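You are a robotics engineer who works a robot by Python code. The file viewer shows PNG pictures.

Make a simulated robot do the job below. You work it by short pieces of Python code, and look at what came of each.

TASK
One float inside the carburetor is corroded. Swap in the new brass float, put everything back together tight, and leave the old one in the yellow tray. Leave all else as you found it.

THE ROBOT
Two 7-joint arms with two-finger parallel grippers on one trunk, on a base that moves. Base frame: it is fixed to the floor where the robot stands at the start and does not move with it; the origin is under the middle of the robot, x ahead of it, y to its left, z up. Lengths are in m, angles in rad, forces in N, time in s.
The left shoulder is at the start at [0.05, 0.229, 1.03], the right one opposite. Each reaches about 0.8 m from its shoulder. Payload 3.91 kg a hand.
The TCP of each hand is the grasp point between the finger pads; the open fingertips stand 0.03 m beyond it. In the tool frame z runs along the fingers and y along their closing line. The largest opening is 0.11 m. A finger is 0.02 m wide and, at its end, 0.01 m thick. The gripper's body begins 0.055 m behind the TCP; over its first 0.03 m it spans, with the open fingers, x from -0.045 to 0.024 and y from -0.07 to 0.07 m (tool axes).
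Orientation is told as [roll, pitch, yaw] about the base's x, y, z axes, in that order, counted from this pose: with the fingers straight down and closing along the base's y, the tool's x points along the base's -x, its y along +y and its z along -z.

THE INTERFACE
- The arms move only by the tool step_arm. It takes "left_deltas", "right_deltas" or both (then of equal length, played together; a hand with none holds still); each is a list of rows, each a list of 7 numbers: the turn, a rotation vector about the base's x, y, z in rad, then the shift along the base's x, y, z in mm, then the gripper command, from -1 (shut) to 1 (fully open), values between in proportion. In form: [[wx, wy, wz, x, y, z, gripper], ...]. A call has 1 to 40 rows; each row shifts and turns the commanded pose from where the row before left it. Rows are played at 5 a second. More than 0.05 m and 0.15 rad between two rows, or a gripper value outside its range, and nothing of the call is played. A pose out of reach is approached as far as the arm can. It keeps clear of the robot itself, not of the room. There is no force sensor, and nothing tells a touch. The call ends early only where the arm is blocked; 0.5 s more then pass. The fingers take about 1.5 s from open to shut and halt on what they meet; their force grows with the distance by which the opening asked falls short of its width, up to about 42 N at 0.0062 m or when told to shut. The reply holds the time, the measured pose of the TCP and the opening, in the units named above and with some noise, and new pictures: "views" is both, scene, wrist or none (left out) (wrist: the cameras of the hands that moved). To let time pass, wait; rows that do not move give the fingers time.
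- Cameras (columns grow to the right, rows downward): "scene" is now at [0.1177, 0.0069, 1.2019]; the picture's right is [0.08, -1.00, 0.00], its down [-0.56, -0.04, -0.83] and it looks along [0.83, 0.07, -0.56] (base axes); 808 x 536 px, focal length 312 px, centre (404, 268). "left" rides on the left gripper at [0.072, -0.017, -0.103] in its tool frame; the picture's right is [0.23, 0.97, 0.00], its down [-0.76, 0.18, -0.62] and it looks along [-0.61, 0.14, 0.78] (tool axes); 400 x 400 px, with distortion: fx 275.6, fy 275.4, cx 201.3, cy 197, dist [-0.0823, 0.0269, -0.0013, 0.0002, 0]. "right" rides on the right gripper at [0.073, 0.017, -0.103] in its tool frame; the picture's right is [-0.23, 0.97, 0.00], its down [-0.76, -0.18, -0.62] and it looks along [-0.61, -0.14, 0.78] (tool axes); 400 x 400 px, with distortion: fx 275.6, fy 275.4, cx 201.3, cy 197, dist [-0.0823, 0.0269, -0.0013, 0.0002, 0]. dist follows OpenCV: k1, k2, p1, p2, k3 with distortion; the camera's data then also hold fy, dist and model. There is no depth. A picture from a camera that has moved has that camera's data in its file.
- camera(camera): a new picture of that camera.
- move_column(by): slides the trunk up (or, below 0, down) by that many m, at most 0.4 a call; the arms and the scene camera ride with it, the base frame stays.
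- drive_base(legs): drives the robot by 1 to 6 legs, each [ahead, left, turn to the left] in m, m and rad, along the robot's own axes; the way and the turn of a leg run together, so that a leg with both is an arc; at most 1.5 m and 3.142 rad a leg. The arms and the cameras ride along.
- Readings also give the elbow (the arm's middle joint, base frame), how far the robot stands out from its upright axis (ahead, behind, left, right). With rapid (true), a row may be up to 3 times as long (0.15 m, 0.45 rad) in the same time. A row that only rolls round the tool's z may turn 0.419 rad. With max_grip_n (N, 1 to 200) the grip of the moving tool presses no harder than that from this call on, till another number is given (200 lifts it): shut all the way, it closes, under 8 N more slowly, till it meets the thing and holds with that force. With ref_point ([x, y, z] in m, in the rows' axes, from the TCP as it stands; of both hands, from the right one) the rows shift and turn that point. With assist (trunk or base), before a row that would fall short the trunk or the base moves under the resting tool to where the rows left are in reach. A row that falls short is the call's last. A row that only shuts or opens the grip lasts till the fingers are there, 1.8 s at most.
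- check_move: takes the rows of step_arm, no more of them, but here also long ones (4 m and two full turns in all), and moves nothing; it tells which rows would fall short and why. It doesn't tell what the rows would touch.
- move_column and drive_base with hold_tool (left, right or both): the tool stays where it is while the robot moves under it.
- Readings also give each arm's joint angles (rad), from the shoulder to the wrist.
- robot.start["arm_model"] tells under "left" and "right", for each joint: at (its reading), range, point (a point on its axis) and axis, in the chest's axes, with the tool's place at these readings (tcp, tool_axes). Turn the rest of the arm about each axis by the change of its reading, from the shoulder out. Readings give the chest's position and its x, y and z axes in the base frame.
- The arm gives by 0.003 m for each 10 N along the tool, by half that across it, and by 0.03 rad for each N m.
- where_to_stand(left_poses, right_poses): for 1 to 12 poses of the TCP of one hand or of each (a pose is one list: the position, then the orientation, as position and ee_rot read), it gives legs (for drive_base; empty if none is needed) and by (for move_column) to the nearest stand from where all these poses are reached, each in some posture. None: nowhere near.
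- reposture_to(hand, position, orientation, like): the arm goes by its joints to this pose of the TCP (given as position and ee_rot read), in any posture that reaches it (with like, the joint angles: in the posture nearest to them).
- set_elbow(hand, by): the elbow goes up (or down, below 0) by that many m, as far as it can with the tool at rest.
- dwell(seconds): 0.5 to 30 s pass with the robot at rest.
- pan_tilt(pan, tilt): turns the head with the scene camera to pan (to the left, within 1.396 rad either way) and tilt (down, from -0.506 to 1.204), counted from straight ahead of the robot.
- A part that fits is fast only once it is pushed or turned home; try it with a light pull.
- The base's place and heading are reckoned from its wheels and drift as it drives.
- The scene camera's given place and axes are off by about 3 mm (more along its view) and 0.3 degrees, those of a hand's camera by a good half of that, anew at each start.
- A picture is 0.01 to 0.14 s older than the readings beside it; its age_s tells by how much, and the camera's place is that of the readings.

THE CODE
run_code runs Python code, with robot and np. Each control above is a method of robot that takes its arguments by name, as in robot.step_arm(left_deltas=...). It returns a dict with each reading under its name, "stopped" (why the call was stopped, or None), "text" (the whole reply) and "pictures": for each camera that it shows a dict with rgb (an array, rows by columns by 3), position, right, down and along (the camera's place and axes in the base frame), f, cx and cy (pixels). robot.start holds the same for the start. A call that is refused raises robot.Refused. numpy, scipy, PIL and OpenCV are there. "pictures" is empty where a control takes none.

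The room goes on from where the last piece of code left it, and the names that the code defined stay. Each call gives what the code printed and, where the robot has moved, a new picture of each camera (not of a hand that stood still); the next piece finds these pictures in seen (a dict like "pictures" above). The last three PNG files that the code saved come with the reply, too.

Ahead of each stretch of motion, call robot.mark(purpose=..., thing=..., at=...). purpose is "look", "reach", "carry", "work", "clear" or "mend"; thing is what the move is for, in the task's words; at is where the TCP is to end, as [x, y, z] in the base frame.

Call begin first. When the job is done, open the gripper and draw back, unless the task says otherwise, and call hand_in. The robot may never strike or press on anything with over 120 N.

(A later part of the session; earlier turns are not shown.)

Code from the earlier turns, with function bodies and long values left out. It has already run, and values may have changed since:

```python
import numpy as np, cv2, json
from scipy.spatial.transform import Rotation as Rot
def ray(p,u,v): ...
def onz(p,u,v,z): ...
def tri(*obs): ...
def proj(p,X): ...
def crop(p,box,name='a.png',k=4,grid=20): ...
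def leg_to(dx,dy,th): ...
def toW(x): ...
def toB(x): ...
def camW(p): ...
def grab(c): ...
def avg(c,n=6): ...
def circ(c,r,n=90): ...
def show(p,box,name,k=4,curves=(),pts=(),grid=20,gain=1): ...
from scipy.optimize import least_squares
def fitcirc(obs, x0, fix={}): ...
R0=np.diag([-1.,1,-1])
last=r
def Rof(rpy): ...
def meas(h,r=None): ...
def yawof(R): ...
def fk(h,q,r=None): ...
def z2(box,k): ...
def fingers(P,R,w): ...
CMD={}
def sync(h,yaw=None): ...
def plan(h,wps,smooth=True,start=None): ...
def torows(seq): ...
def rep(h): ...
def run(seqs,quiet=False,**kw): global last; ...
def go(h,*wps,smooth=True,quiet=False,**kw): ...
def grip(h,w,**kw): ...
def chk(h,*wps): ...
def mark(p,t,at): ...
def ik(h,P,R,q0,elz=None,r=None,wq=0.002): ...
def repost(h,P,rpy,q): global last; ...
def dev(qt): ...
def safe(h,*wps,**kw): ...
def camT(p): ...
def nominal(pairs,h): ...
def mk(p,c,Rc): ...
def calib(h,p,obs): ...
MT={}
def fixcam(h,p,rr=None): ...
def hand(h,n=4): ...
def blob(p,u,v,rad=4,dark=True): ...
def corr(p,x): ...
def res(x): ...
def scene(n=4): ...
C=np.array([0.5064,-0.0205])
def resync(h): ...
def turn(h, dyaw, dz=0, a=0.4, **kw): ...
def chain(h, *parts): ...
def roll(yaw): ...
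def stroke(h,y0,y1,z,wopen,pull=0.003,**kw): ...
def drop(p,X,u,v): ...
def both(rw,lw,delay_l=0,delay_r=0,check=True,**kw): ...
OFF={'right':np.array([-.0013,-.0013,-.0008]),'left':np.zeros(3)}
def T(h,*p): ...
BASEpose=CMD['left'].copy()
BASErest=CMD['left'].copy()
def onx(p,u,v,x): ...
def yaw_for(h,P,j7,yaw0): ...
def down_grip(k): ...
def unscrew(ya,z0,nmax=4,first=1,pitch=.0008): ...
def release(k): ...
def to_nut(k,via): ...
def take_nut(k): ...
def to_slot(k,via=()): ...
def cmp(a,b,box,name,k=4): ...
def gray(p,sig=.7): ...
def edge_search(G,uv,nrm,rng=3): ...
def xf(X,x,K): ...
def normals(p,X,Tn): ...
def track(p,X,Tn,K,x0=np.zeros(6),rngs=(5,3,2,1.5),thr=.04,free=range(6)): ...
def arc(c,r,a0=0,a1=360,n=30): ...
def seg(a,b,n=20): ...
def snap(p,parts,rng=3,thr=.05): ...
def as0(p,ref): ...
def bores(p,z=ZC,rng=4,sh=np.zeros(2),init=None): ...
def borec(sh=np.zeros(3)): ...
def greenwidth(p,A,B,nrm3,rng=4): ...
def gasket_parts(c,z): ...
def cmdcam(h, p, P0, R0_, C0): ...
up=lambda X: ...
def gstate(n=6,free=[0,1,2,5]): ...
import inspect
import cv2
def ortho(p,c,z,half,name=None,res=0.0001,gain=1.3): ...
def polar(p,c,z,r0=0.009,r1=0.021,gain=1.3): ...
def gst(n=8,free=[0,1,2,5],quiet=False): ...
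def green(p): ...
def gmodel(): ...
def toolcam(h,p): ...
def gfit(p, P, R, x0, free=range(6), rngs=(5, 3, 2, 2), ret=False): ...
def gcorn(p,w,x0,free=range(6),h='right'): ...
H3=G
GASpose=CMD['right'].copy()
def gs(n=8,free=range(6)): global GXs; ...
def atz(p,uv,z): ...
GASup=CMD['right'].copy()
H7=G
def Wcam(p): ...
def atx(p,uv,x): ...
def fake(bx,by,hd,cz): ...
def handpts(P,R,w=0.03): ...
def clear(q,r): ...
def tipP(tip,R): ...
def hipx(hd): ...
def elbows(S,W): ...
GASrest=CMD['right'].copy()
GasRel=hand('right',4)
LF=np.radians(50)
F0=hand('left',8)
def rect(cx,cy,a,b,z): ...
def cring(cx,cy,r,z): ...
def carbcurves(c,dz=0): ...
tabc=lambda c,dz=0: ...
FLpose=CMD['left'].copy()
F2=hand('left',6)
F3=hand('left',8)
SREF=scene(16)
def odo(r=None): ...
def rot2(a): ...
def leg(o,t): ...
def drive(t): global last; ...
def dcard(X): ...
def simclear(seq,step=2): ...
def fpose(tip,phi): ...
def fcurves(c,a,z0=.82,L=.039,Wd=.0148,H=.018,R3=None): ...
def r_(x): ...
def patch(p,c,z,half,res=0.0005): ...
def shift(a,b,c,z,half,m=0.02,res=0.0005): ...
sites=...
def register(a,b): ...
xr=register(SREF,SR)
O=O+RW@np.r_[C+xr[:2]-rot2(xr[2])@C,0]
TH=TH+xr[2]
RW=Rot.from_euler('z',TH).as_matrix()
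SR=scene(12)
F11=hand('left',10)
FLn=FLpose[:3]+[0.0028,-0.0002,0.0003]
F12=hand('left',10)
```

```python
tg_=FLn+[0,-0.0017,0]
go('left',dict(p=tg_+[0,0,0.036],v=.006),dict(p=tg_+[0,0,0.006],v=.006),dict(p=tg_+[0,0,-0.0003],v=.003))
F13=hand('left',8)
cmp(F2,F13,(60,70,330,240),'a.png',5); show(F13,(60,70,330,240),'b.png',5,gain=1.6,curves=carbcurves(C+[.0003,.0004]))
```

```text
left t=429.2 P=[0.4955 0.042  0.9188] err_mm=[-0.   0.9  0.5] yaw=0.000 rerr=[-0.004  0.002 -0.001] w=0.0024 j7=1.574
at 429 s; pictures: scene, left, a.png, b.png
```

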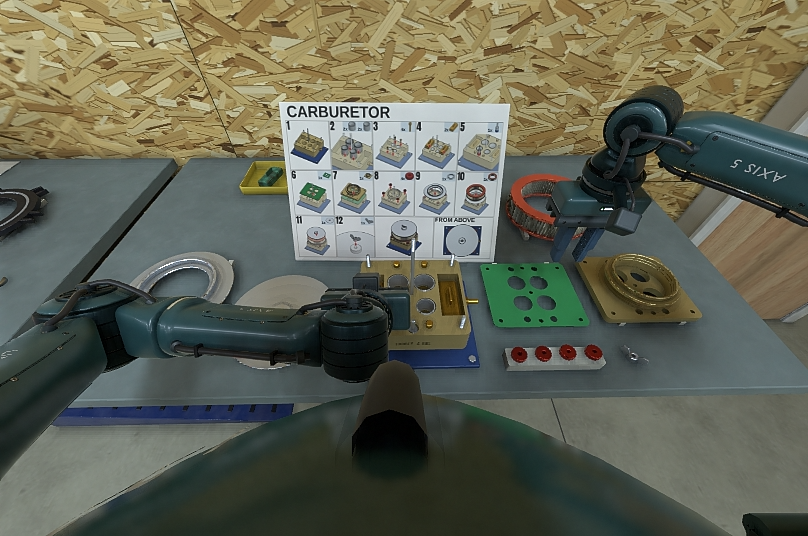

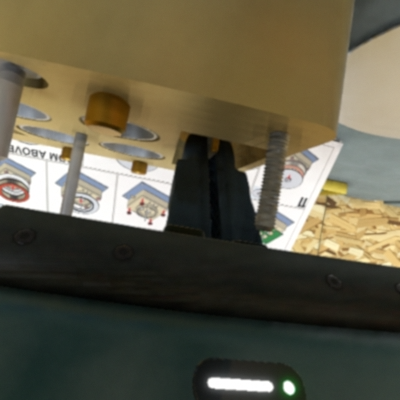

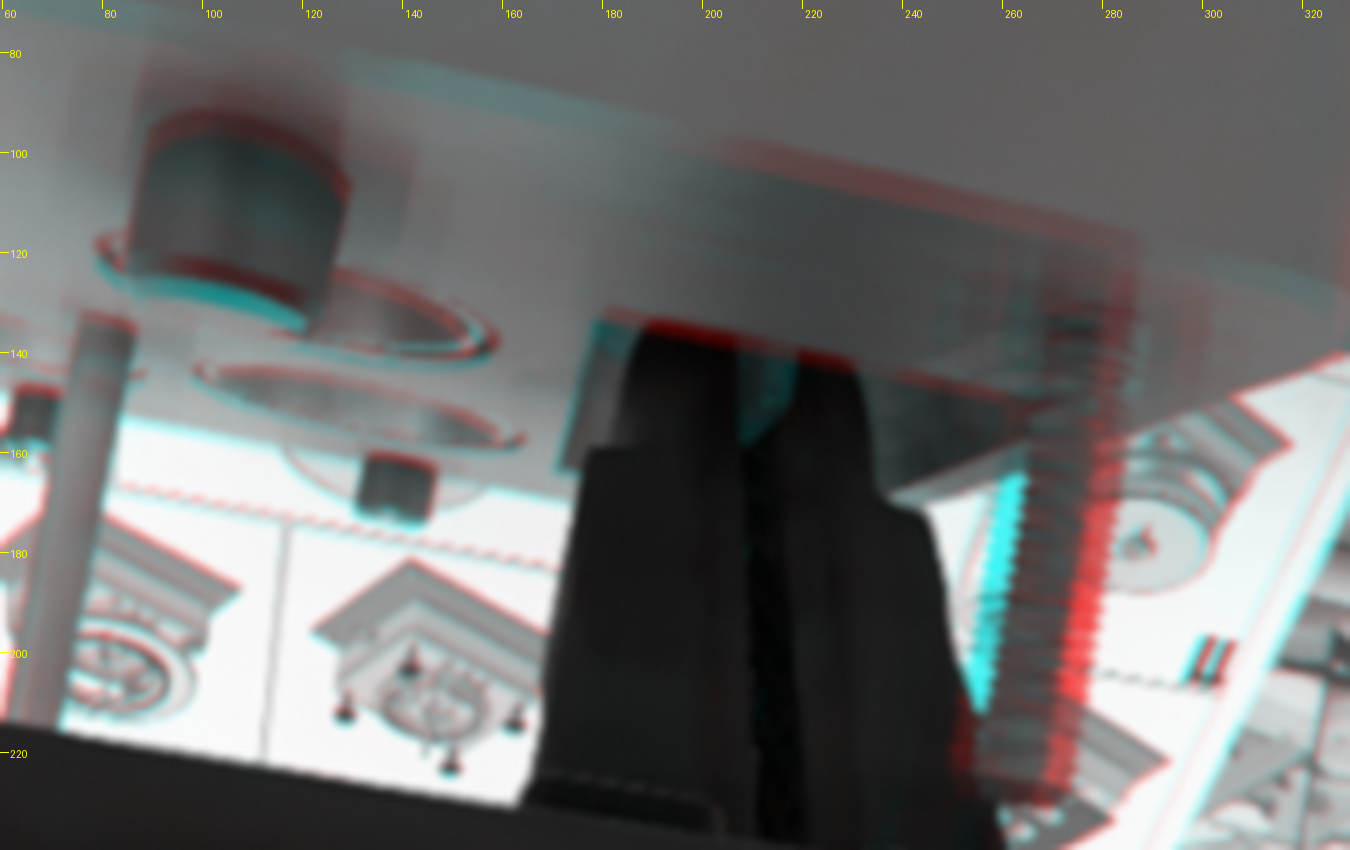

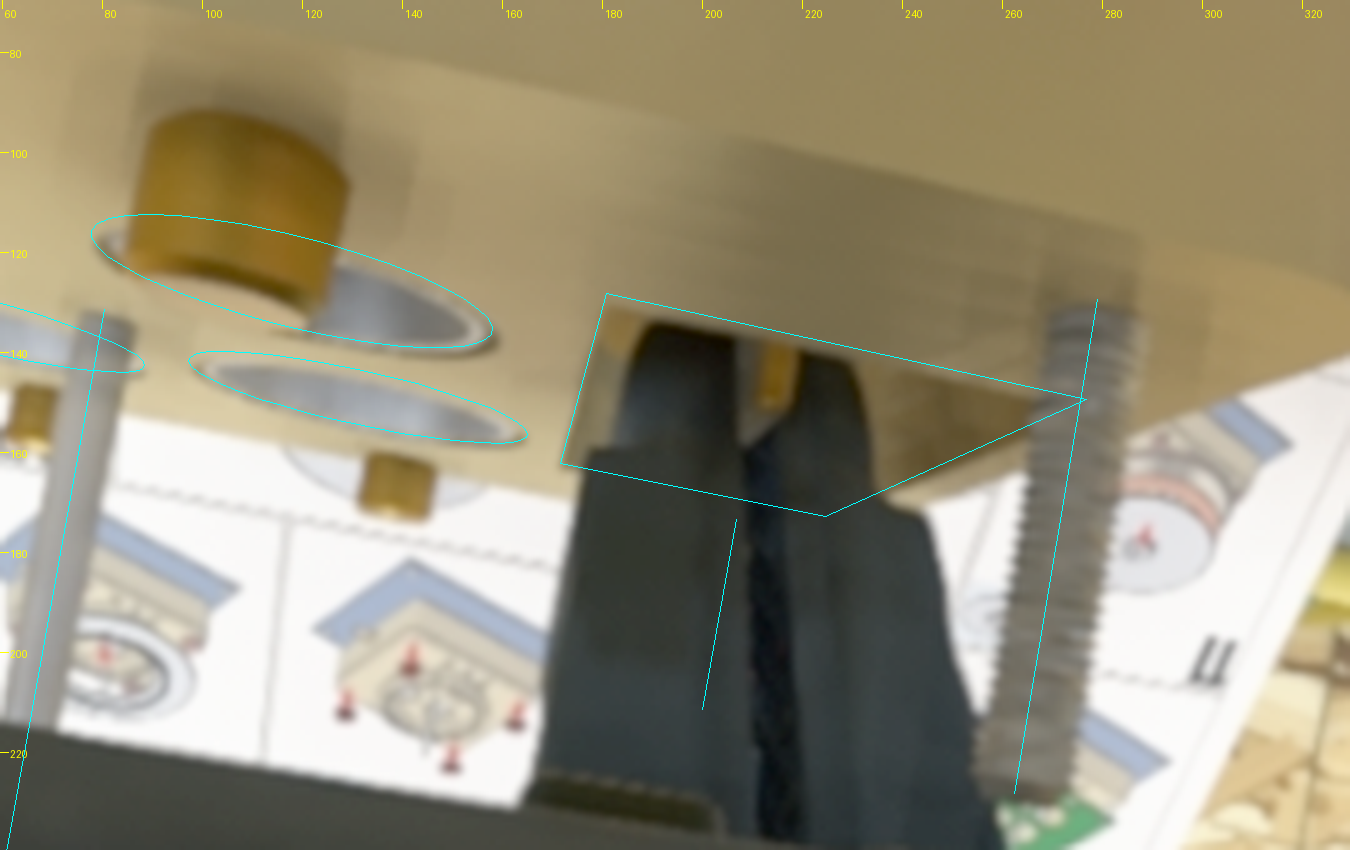

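```python
print(BASErest,BASEpose,GASrest,GASpose,GASup)
mark('clear','new brass float',[0.54,0.46,1.0])
grip('left',0.009,max_grip_n=200)
go('left',dict(d=[0,0,0.022],v=.008),dict(d=[0,0.005,0.035],v=.02),quiet=True)
F14=hand('left',4)
mark('reach','gasket',GASrest[:3]+[0,0,.012])
both([dict(p=GASrest[:3]+[0,0,0.045],pitch=GASrest[4],yaw=0,w=0.026,v=.02),dict(p=GASrest[:3]+[0,0,0.012],v=.012)],
     [dict(p=[0.53,0.15,1.02],pitch=-LF*.65,v=.04,a=.14),dict(p=[0.56,0.47,0.99],pitch=0,roll=BASErest[3]*.6,yaw=BASErest[5],w=0.043,v=.045,a=.14)],delay_r=3)
Sx=scene(10); show(Sx,(345,225,485,365),'a.png',7,gain=1.3)
show(F14,(120,0,320,150),'b.png',5,gain=1.5)
```

```text
[ 0.58    0.513   0.8628 -0.2967  0.      0.003   0.043 ] [ 0.5064  0.0707  0.9737 -0.2967  0.      0.003   0.043 ] [ 0.588  -0.2545  0.858   0.      0.0401  0.      0.    ] [ 0.5335 -0.0202  0.9352  0.      0.0401  0.      0.    ] [ 0.533  -0.0213  1.0652  0.      0.0401  0.      0.    ]
left t=429.8 P=[0.4955 0.0421 0.9187] err_mm=[0.  1.  0.4] yaw=0.000 rerr=[-0.004  0.002 -0.001] w=0.0099 j7=1.574 
right t=434.5 P=[ 0.5867 -0.256   0.8712] err_mm=[-1.3 -1.5  1.2] yaw=0.000 rerr=[ 0.001 -0.    -0.007] w=0.0259 j7=-2.407 
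left t=434.5 P=[0.5591 0.4719 0.9896] err_mm=[-0.9  1.9 -0.4] yaw=0.003 rerr=[-0.003  0.002 -0.001] w=0.0433 j7=0.143
at 434 s; pictures: scene, right, left, a.png, b.png
```

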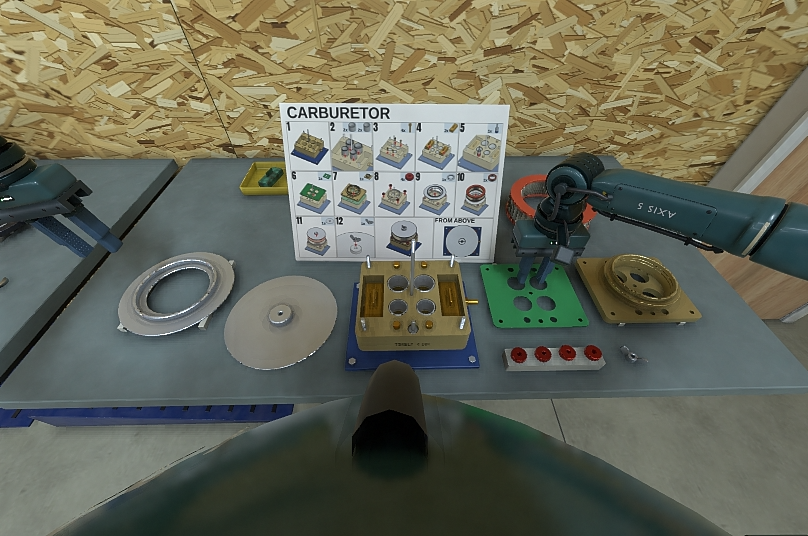

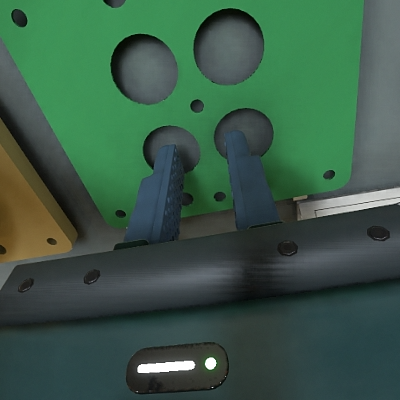

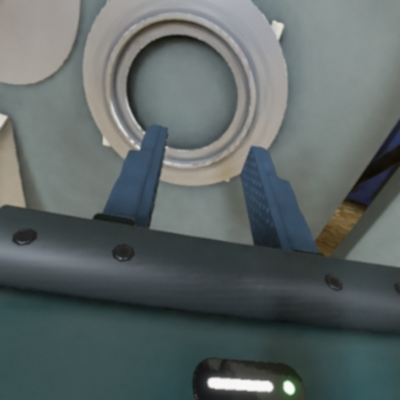

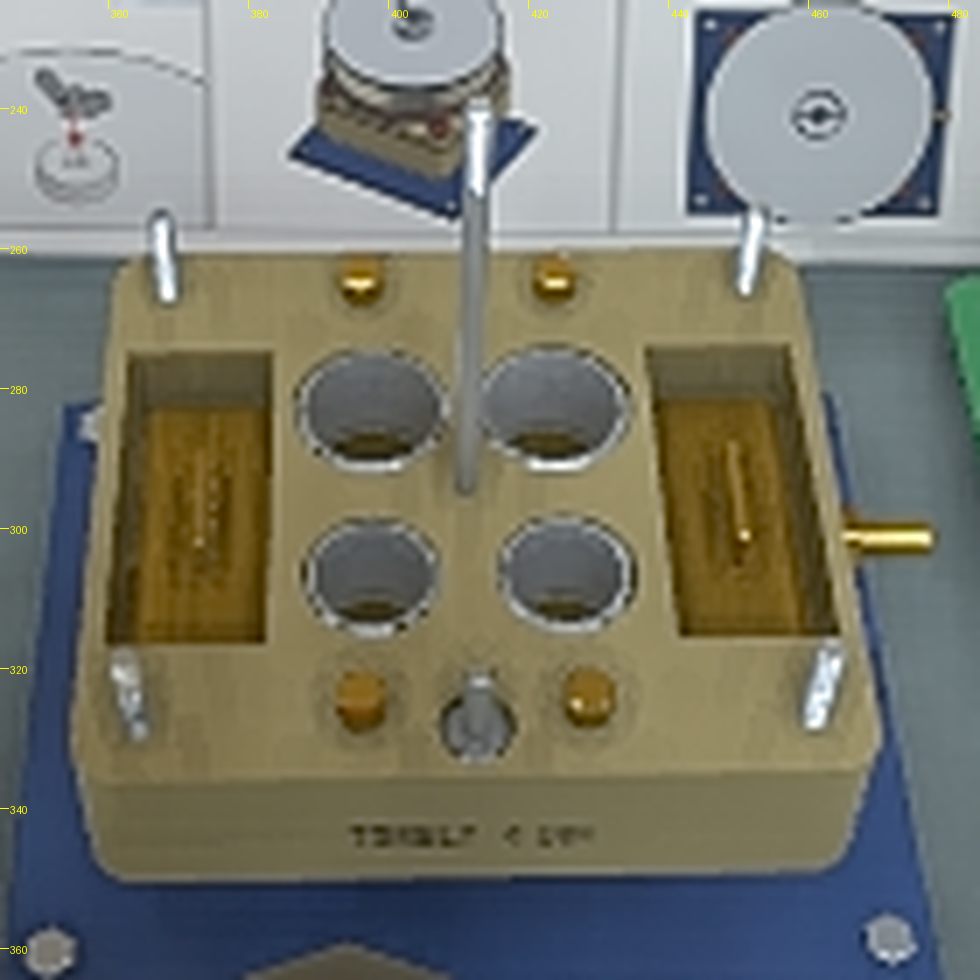

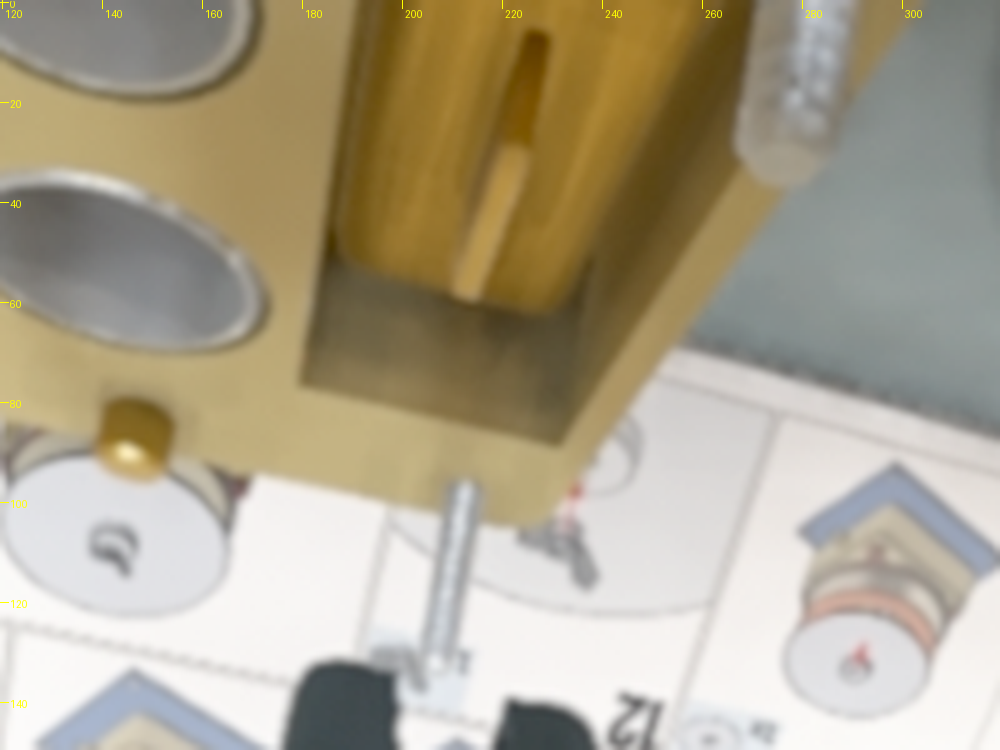

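```python
def green(p):
    a=p['rgb'].astype(float); return (a[...,1]-(a[...,0]+a[...,2])/2)/(a[...,1]+(a[...,0]+a[...,2])/2+20)*1.15
src=inspect.getsource(gfit).replace('(vi>.2)&(vo<.06)','(vi>.17)&(vo<.5*vi)'); exec(src)
def toolpose(p,h='right'):
    m,Rc=MT[h]; R=np.c_[p['right'],p['down'],p['along']]@Rc.T; return p['position']-R@m,R
def grel(p,w,x0):
    x,o,ok,tg=gcorn(p,w,x0); x,o,ok,tg=gcorn(p,w,x); P,R=toolpose(p)
    Rg=Rot.from_rotvec(x[3:]).as_matrix(); print('   in tool',np.round(R.T@(x[:3]-P)*1000,2),'yaw rel',np.round(Rot.from_matrix(Rg@(R@R0.T).T).as_rotvec()*1000,1)); return x
xa=grel(H3,0.0141,np.r_[0.5078,-0.0209,0.9052,0,0,0])
xb=grel(GasRel,0.026,np.r_[0.561,-0.255,0.828,0,0,0])
Gs0=hand('right',8); xc=grel(Gs0,0.026,np.r_[0.561,-0.255,0.829,0,0,0])
```

```text
gasket [ 0.5078 -0.0209  0.9053] [3.6 6.  3.5] 240 0.43 corners [[-9.5, -14.9, 1.1], [7.5, -15.0, 0.5], [-9.5, 15.0, 1.1], [7.4, 14.9, 0.5]] w 0.0141
gasket [ 0.5078 -0.0209  0.9053] [3.5 5.9 3.6] 240 0.43 corners [[-9.5, -14.9, 1.1], [7.5, -15.0, 0.5], [-9.5, 15.0, 1.1], [7.4, 14.9, 0.5]] w 0.0141
   in tool [22.93 -0.07 31.6 ] yaw rel [  3.5 -35.9   3.5]
gasket [ 0.561  -0.2546  0.8285] [-0.8 -0.8 -0.2] 192 0.24 corners [[-9.0, -9.3, -0.8], [8.0, -9.4, -1.5], [-9.0, 8.7, -0.8], [7.9, 8.6, -1.5]] w 0.026
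gasket [ 0.561  -0.2546  0.8285] [-0.8 -0.9 -0.1] 192 0.23 corners [[-9.0, -9.3, -0.8], [8.0, -9.4, -1.5], [-9.0, 8.7, -0.8], [7.9, 8.6, -1.5]] w 0.026
   in tool [23.5   0.3  29.87] yaw rel [  1.1 -42.9   1.9]
gasket [ 0.5622 -0.2539  0.8294] [ 1.4 -2.6  0.7] 204 0.28 corners [[-9.1, -11.0, 12.1], [7.9, -11.1, 11.4], [-9.3, 7.0, 12.1], [7.7, 6.9, 11.4]] w 0.026
gasket [ 0.5622 -0.2539  0.8294] [ 1.  -2.5  0.6] 205 0.3 corners [[-9.1, -11.0, 12.1], [7.9, -11.1, 11.4], [-9.3, 7.0, 12.1], [7.7, 6.9, 11.4]] w 0.026
   in tool [22.81  1.89 42.75] yaw rel [ -0.1 -42.5   7.1]
at 434 s; pictures: none, as the robot has not moved
```

```python
c=CMD['right'].copy()
mark('reach','gasket',c[:3]+[0,0.002,-.014])
go('right',dict(d=[-0.0003,0.0019,-0.006],yaw=0.005,v=.007),dict(d=[0,0,-0.008],v=.005),max_grip_n=15,quiet=True)
grip('right',0.0)
CMD['right'][5]=0.0
Gs1=hand('right',8); xd=grel(Gs1,last['right_width'],xc)
assert 0.0125<last['right_width']<0.015
OFF['right']=np.array([-0.0015,-0.0012,0.0003])
up=np.array([0.5325,-0.0207,1.066])
mark('carry','gasket',up)
safe('right',dict(d=[0,0,.03],v=.015),dict(p=[0.578,-0.235,0.975],v=0.035),dict(p=[0.540,-0.125,1.08],v=0.04),dict(p=up+[0,0,.008],v=.03),dict(p=up,v=.008))
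Gs2=hand('right',10); xe=grel(Gs2,last['right_width'],np.r_[up+[-.0265,0,-.028],0,0,0])
show(Gs2,(170,92,215,137),'a.png',18,grid=5); show(H7,(170,92,215,137),'b.png',18,grid=5)
```

```text
right t=437.5 P=[ 0.5848 -0.2533  0.8558] err_mm=[-2.9 -0.7 -0.2] yaw=0.005 rerr=[-0.002  0.001 -0.002] w=0.0136 j7=-2.416 
gasket [ 0.562  -0.2537  0.8257] [39.4  6.   9.3] 192 0.45 corners [[-10.9, -14.9, 0.3], [6.1, -15.1, -0.3], [-11.0, 15.5, 0.9], [6.0, 15.3, 0.3]] w 0.0136
gasket [ 0.562  -0.2538  0.8256] [39.6  5.8  9.1] 193 0.46 corners [[-10.9, -14.9, 0.3], [6.1, -15.1, -0.3], [-11.0, 15.5, 0.9], [6.0, 15.4, 0.3]] w 0.0136
   in tool [21.51 -0.35 31.07] yaw rel [ 41.9 -35.2   5.8]
right t=441.2 P=[ 0.5305 -0.0198  1.0667] err_mm=[-2.   0.9  0.7] yaw=0.000 rerr=[-0.005  0.008  0.001] w=0.0134 j7=-1.841 
gasket [ 0.5061 -0.0201  1.0393] [-4.  12.3  4. ] 238 0.36 corners [[-9.5, -15.2, -2.0], [7.5, -15.3, -2.6], [-9.5, 15.4, -2.0], [7.5, 15.3, -2.6]] w 0.0134
gasket [ 0.5061 -0.0201  1.0393] [-3.9 12.3  4.1] 237 0.35 corners [[-9.5, -15.2, -2.0], [7.5, -15.3, -2.6], [-9.5, 15.4, -2.0], [7.5, 15.3, -2.6]] w 0.0134
   in tool [23.05 -0.13 28.53] yaw rel [  1.2 -35.7   3.5]
at 441 s; pictures: scene, right, a.png, b.png
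```

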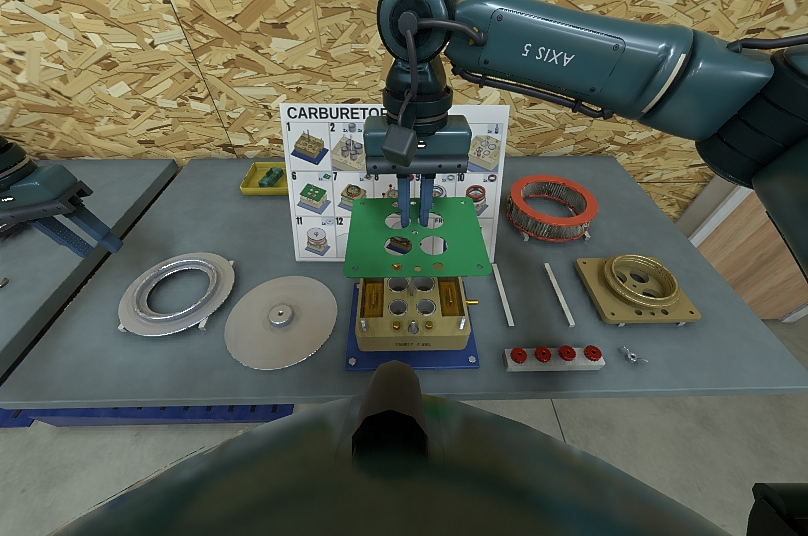

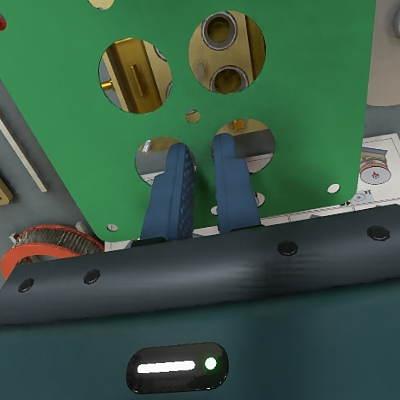

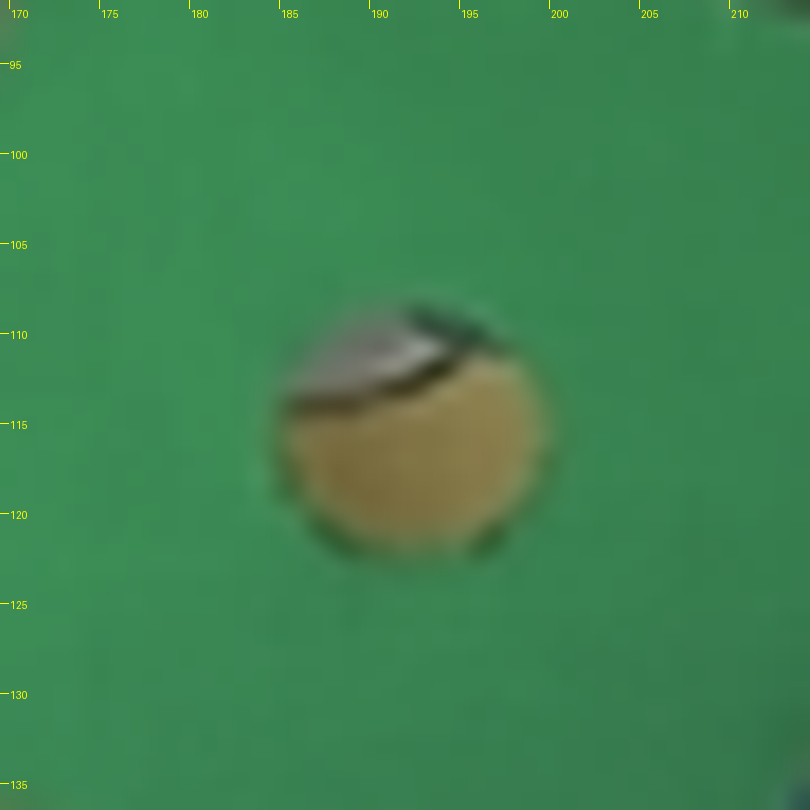

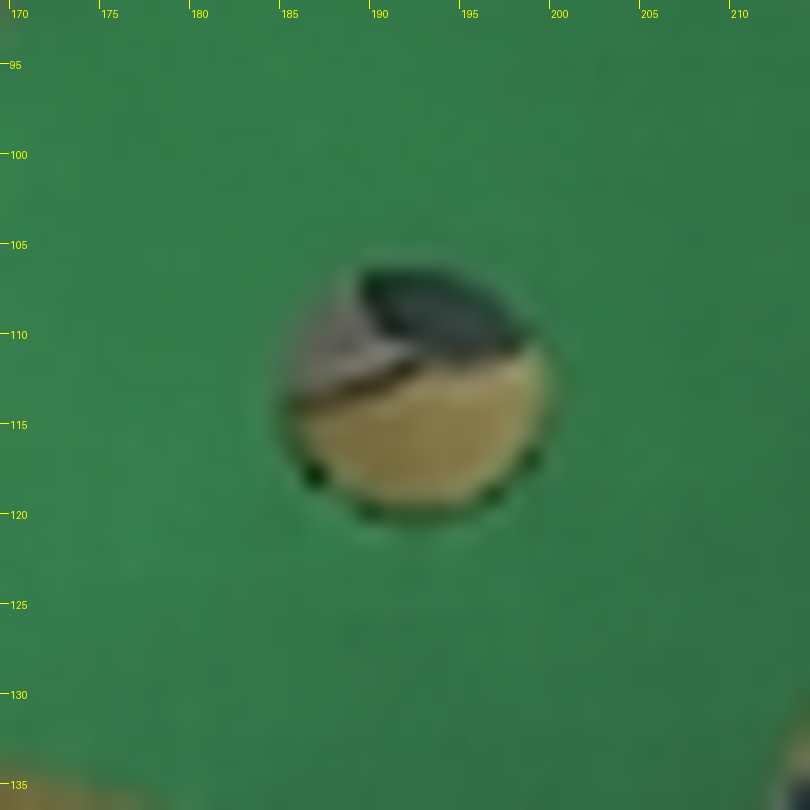

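```python
go('right',dict(d=[0,0,-0.009],v=.005))
Gs3=hand('right',12); xe=grel(Gs3,last['right_width'],xe+[0,0,-.009,0,0,0])
show(Gs3,(175,98,210,133),'a.png',24,grid=5,curves=[cring(xe[0],xe[1],.0021,1.0251+.0005),cring(xe[0],xe[1],.003,1.0241)])
```

```text
right t=442.3 P=[ 0.5309 -0.0227  1.0564] err_mm=[-1.6 -2.  -0.6] yaw=0.000 rerr=[-0.003  0.008  0.001] w=0.0134 j7=-1.84 
gasket [ 0.5069 -0.0231  1.0279] [-14.4   0.6   2.6] 212 0.25 corners [[-9.8, -15.0, -1.0], [7.1, -15.0, -1.8], [-9.9, 15.6, -1.1], [7.1, 15.6, -1.9]] w 0.0134
gasket [ 0.5066 -0.0229  1.029 ] [-2.8 12.5  3.2] 233 0.35 corners [[-9.5, -15.2, -2.0], [7.5, -15.3, -2.6], [-9.5, 15.4, -2.0], [7.4, 15.3, -2.6]] w 0.0134
   in tool [23.03 -0.11 28.51] yaw rel [  0.3 -35.5   2.6]
at 442 s; pictures: scene, right, a.png
```

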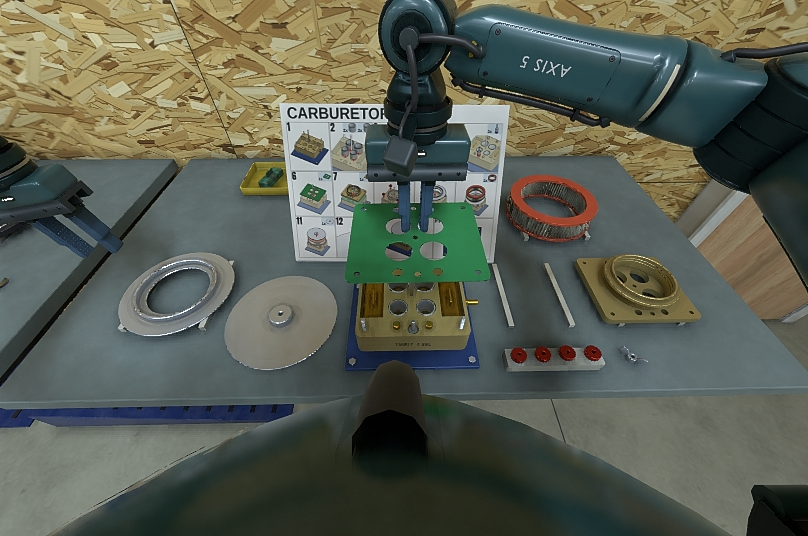

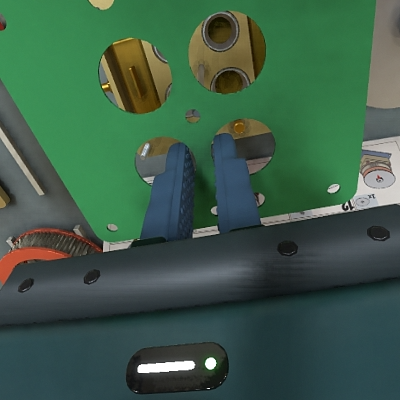

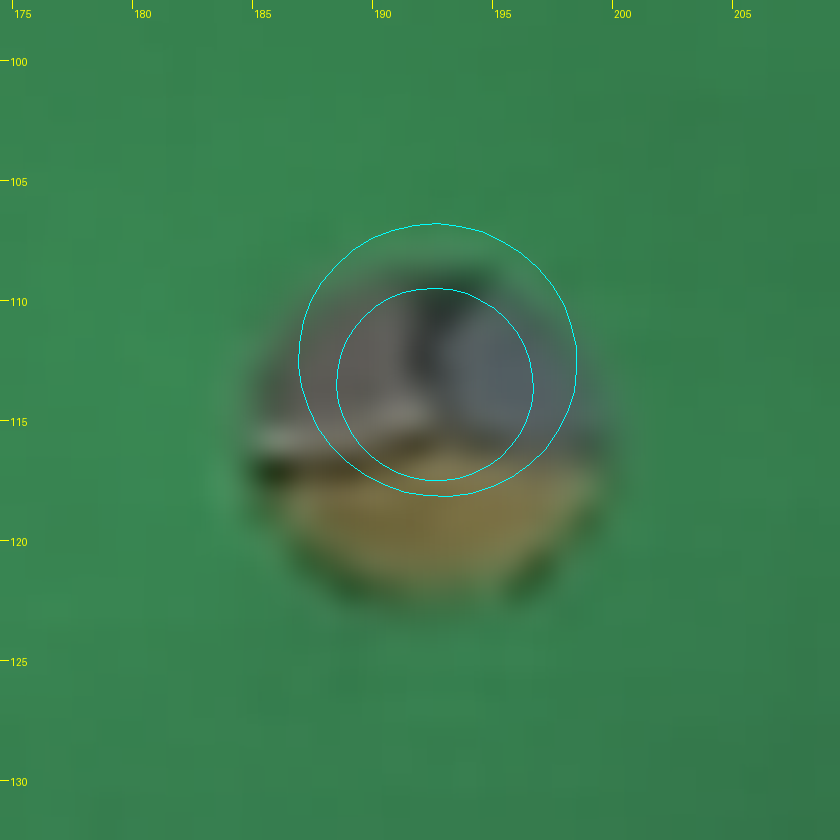

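```python
st=atz(Gs3,(196.9,112.2),1.0255); d=st[:2]-xe[:2]; print(d)
go('right',dict(d=[d[0],d[1],-0.0005],n=1))
Gs4=hand('right',12); xe=grel(Gs4,last['right_width'],xe+[d[0],d[1],0,0,0,0])
show(Gs4,(175,98,210,133),'a.png',24,grid=5,curves=[cring(xe[0],xe[1],.0021,1.0251+.0005),cring(xe[0],xe[1],.003,1.0241)])
```

```text
[-0.0002  0.0023]
right t=443.0 P=[ 0.5303 -0.0204  1.0567] err_mm=[-2.  -1.9  0.2] yaw=0.000 rerr=[-0.003  0.008  0.001] w=0.0134 j7=-1.84 
gasket [ 0.506  -0.0206  1.0293] [-2.5 12.6  3.4] 236 0.35 corners [[-9.5, -15.2, -2.0], [7.5, -15.3, -2.6], [-9.6, 15.4, -2.0], [7.4, 15.3, -2.6]] w 0.0134
gasket [ 0.506  -0.0206  1.0293] [-2.6 12.6  3.4] 235 0.35 corners [[-9.5, -15.2, -2.0], [7.5, -15.3, -2.6], [-9.6, 15.4, -2.0], [7.4, 15.3, -2.6]] w 0.0134
   in tool [23.02 -0.12 28.5 ] yaw rel [  0.5 -35.4   2.8]
at 443 s; pictures: scene, a.png
```

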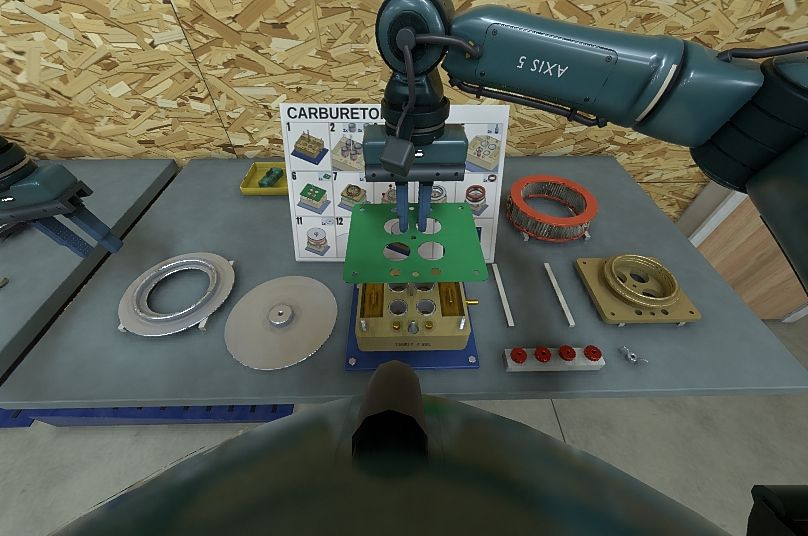

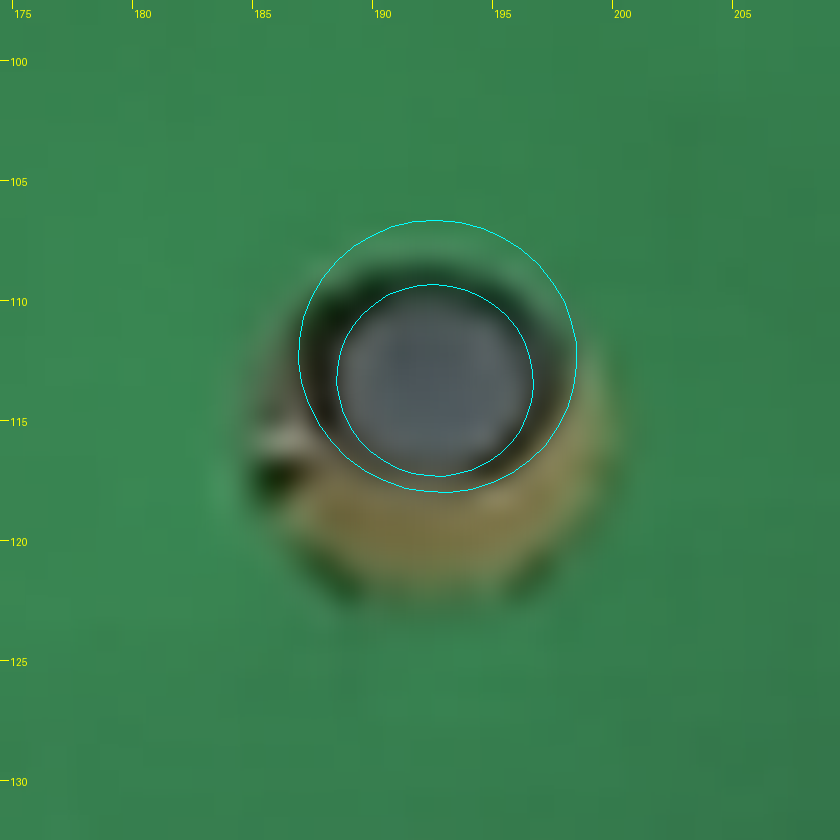

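```python
mark('carry','gasket',[0.531,-0.0205,0.935])
go('right',dict(d=[0,0,-0.008],v=.003),dict(d=[0,0.0002,-0.020],v=.007),quiet=True)
Gs5=hand('right',4); xe=grel(Gs5,last['right_width'],xe+[0,0,-.028,0,0,0])
P,R=toolpose(Gs5); assert abs((R.T@(xe[:3]-P))[2]-.0285)<.0008
go('right',dict(d=[0,0.0002,-0.062],v=.009))
Gs6=hand('right',12); xe=grel(Gs6,last['right_width'],xe+[0,0,-.062,0,0,0])
ortho(Gs6,C,xe[2],0.095,'a.png',res=0.00018)
Sx=scene(10); show(Sx,(340,225,490,365),'b.png',7,gain=1.3)
```

```text
gasket [ 0.5059 -0.0197  1.0003] [-5.4 12.1  4.1] 223 0.33 corners [[-9.5, -15.2, -2.1], [7.5, -15.3, -2.7], [-9.5, 15.4, -2.1], [7.5, 15.3, -2.7]] w 0.0134
gasket [ 0.5059 -0.0197  1.0003] [-5.4 11.9  4.2] 224 0.34 corners [[-9.5, -15.2, -2.1], [7.5, -15.3, -2.7], [-9.5, 15.4, -2.1], [7.5, 15.3, -2.7]] w 0.0134
   in tool [23.06 -0.12 28.46] yaw rel [ -0.3 -36.1   3.7]
right t=446.9 P=[ 0.5303 -0.0206  0.9668] err_mm=[-2.1 -2.6  0.3] yaw=0.000 rerr=[-0.003  0.006  0.001] w=0.0134 j7=-1.834 
gasket [ 0.5063 -0.0209  0.9394] [-0.4 13.5  7.8] 219 0.58 corners [[-9.8, -15.2, -2.0], [7.2, -15.3, -2.6], [-9.9, 15.4, -2.0], [7.1, 15.3, -2.5]] w 0.0134
gasket [ 0.5063 -0.0207  0.9394] [-6.1  9.3  4.9] 220 0.51 corners [[-9.8, -15.3, -2.0], [7.1, -15.4, -2.6], [-9.9, 15.3, -2.0], [7.1, 15.2, -2.7]] w 0.0134
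   in tool [22.7  -0.04 28.5 ] yaw rel [ -3.  -36.7   4.4]
at 447 s; pictures: scene, right, a.png, b.png
```

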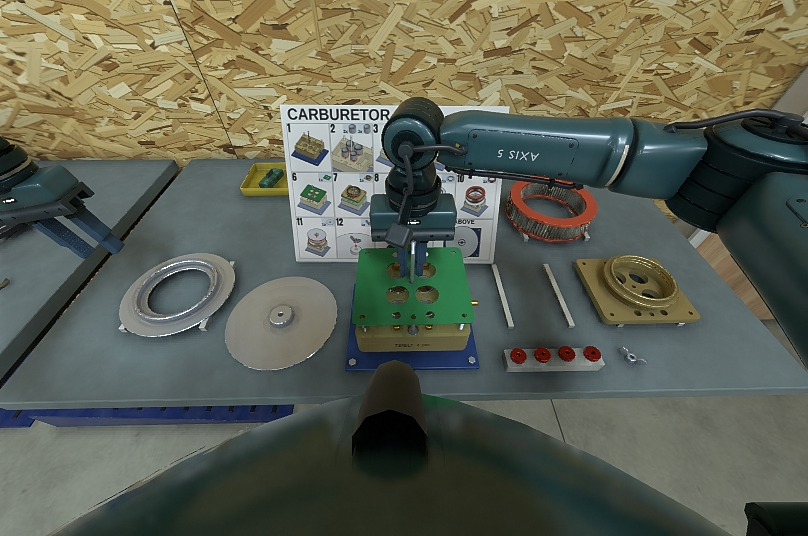

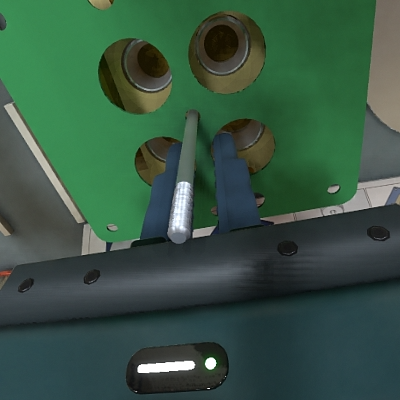

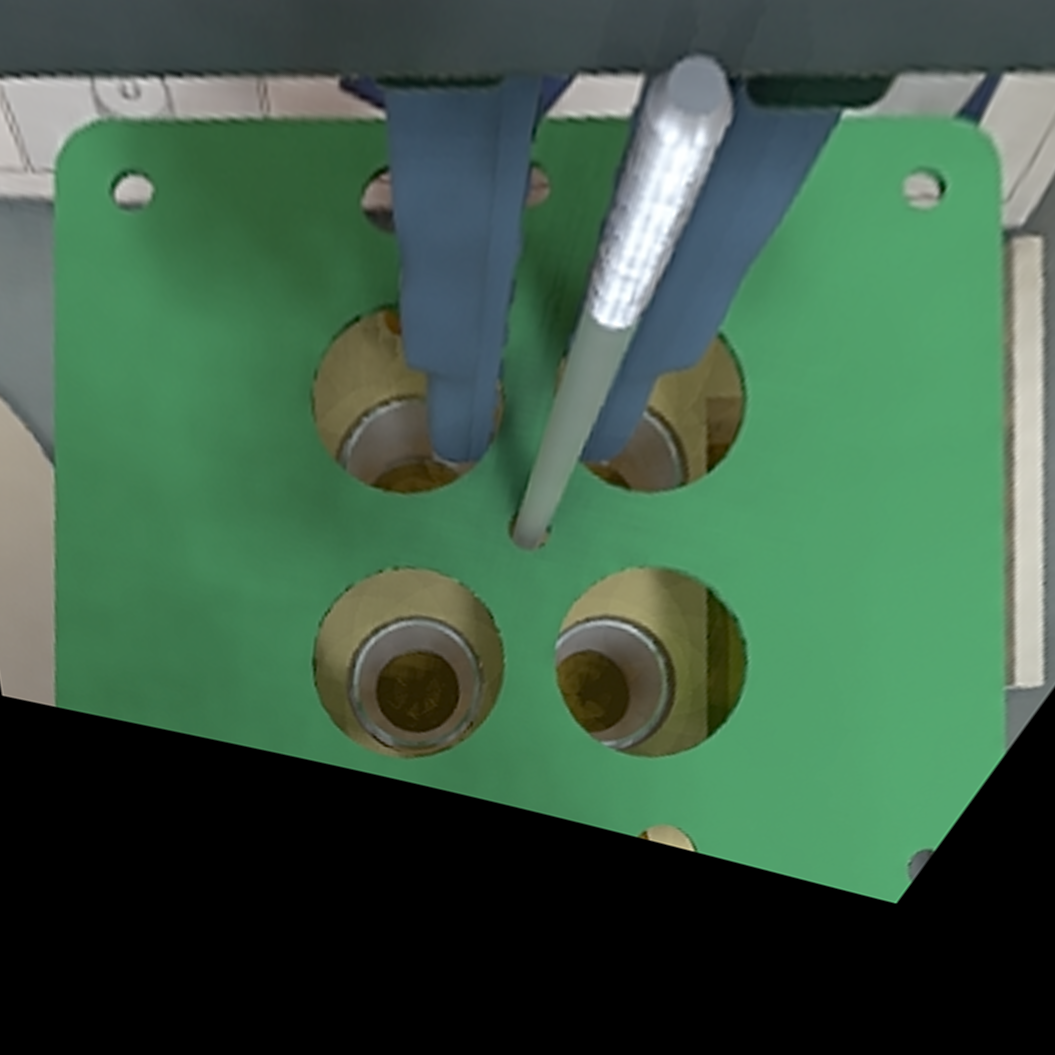

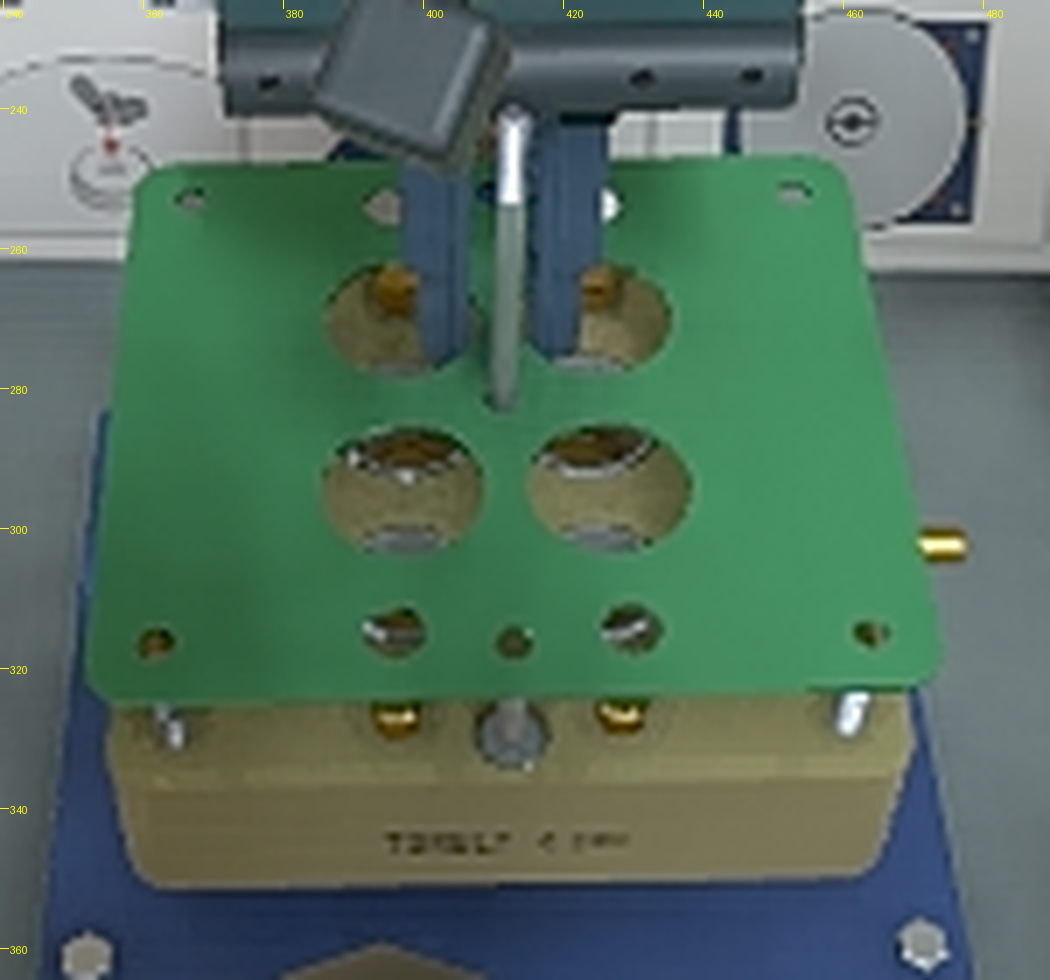

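```python
def fit4(p,uvs,z,zfree=False):
    M=np.array([[-.062,.072],[-.062,-.072],[.062,.072],[.062,-.072]])
    def r_(x): return (proj(p,np.c_[M@rot2(x[2]).T+x[:2],np.full(4,x[3] if zfree else z)])-uvs).ravel()
    o=least_squares(r_,[C[0],C[1],0,z][:4 if zfree else 3],x_scale=[.001,.001,.01,.001][:4 if zfree else 3]); return np.round(o.x-np.r_[C,0,0][:len(o.x)],4),np.round(o.fun,1)
print('gasket',fit4(Sx,np.array([(361.4,315.9),(463.3,314.4),(366.3,252.5),(452.2,251.5)]),.939),fit4(Sx,np.array([(361.4,315.9),(463.3,314.4),(366.3,252.5),(452.2,251.5)]),.939,True))
ortho(SR,C,.904,.095,'a.png',res=0.0002); ortho(Sx,C,.939,.095,'b.png',res=0.0002)
```

```text
gasket (array([ 0.0026,  0.0019, -0.001 ]), array([ 0.1, -0. , -0.3, -0.3,  0.3,  0.4,  0. ,  0.1])) (array([ 0.0014,  0.002 , -0.001 ,  0.9407]), array([-0.2,  0.1, -0.1, -0.2,  0.1,  0.2,  0.2, -0.1]))
at 447 s; pictures: a.png, b.png
```

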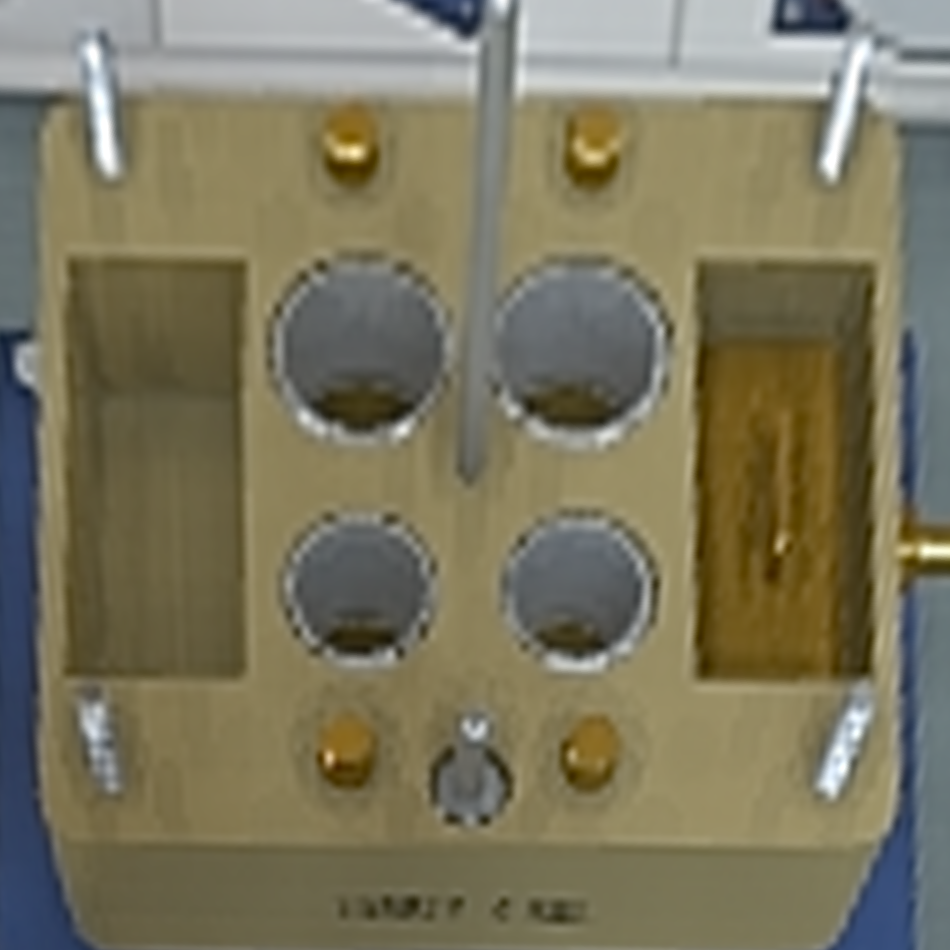

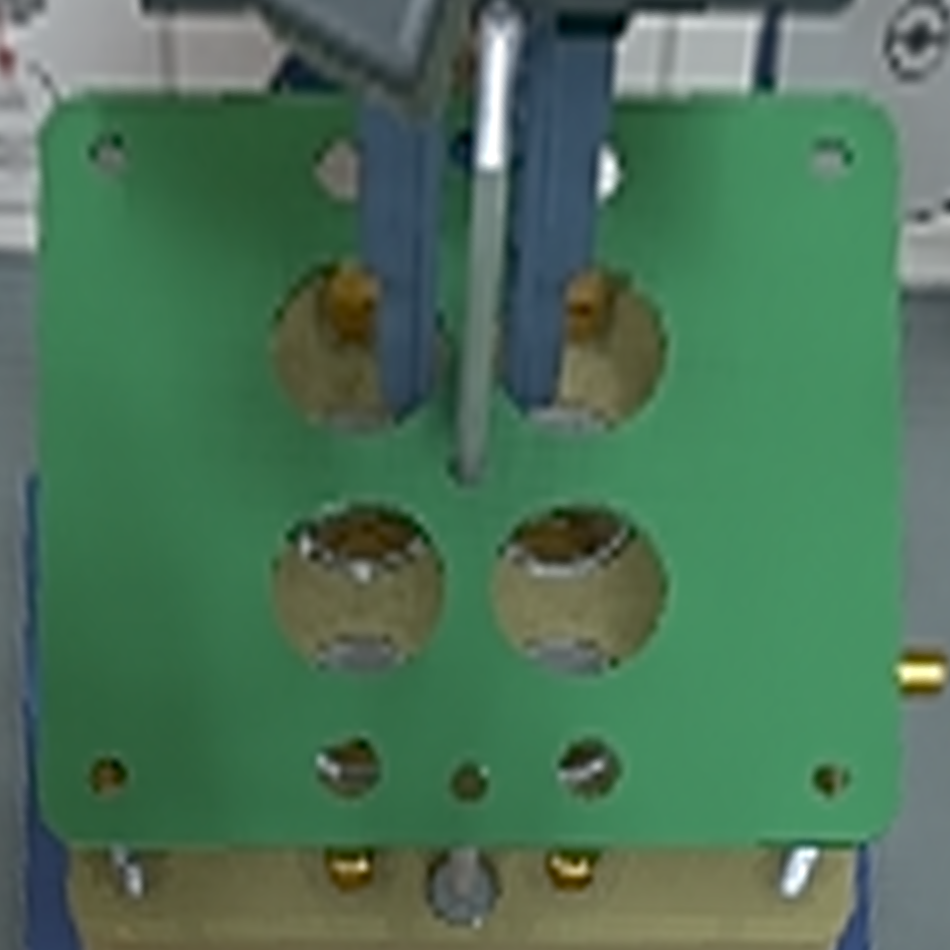

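```python
go('right',dict(d=[0,-0.0003,-0.013],v=.003),quiet=True)
Gs7=hand('right',4); xe=grel(Gs7,last['right_width'],xe+[0,0,-.013,0,0,0])
P,R=toolpose(Gs7); assert abs((R.T@(xe[:3]-P))[2]-.0285)<.0008
go('right',dict(d=[0,0,-0.0175],v=.005))
Gs8=hand('right',10); xe=grel(Gs8,last['right_width'],xe+[0,0,-.0175,0,0,0])
ortho(Gs8,C,xe[2],0.095,'a.png',res=0.00018)
Sx=scene(10); show(Sx,(340,225,490,365),'b.png',7,gain=1.3)
```

```text
gasket [ 0.505  -0.0204  0.9263] [-7.5  3.4  5.2] 193 0.4 corners [[-9.3, -15.4, -2.1], [7.7, -15.4, -2.8], [-9.4, 15.2, -2.1], [7.6, 15.2, -2.8]] w 0.0134
gasket [ 0.5051 -0.0204  0.9263] [-7.7  3.6  5.1] 193 0.43 corners [[-9.3, -15.4, -2.1], [7.6, -15.4, -2.8], [-9.4, 15.2, -2.1], [7.6, 15.2, -2.8]] w 0.0134
   in tool [23.21  0.03 28.46] yaw rel [ -2.6 -39.4   3.7]
right t=449.8 P=[ 0.5306 -0.0207  0.9359] err_mm=[-1.8 -2.4 -0.1] yaw=0.000 rerr=[-0.004  0.004 -0.   ] w=0.0134 j7=-1.84 
gasket [ 0.5061 -0.0209  0.9084] [-2.4  5.7  3.7] 203 0.35 corners [[-9.3, -15.3, -2.1], [7.7, -15.3, -2.7], [-9.4, 15.3, -2.0], [7.6, 15.3, -2.7]] w 0.0134
gasket [ 0.5061 -0.0209  0.9084] [-2.3  5.6  3.6] 203 0.35 corners [[-9.3, -15.3, -2.1], [7.7, -15.3, -2.7], [-9.4, 15.3, -2.0], [7.6, 15.3, -2.7]] w 0.0134
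   in tool [23.22 -0.09 28.52] yaw rel [  1.8 -38.4   4.1]
at 450 s; pictures: scene, right, a.png, b.png
```

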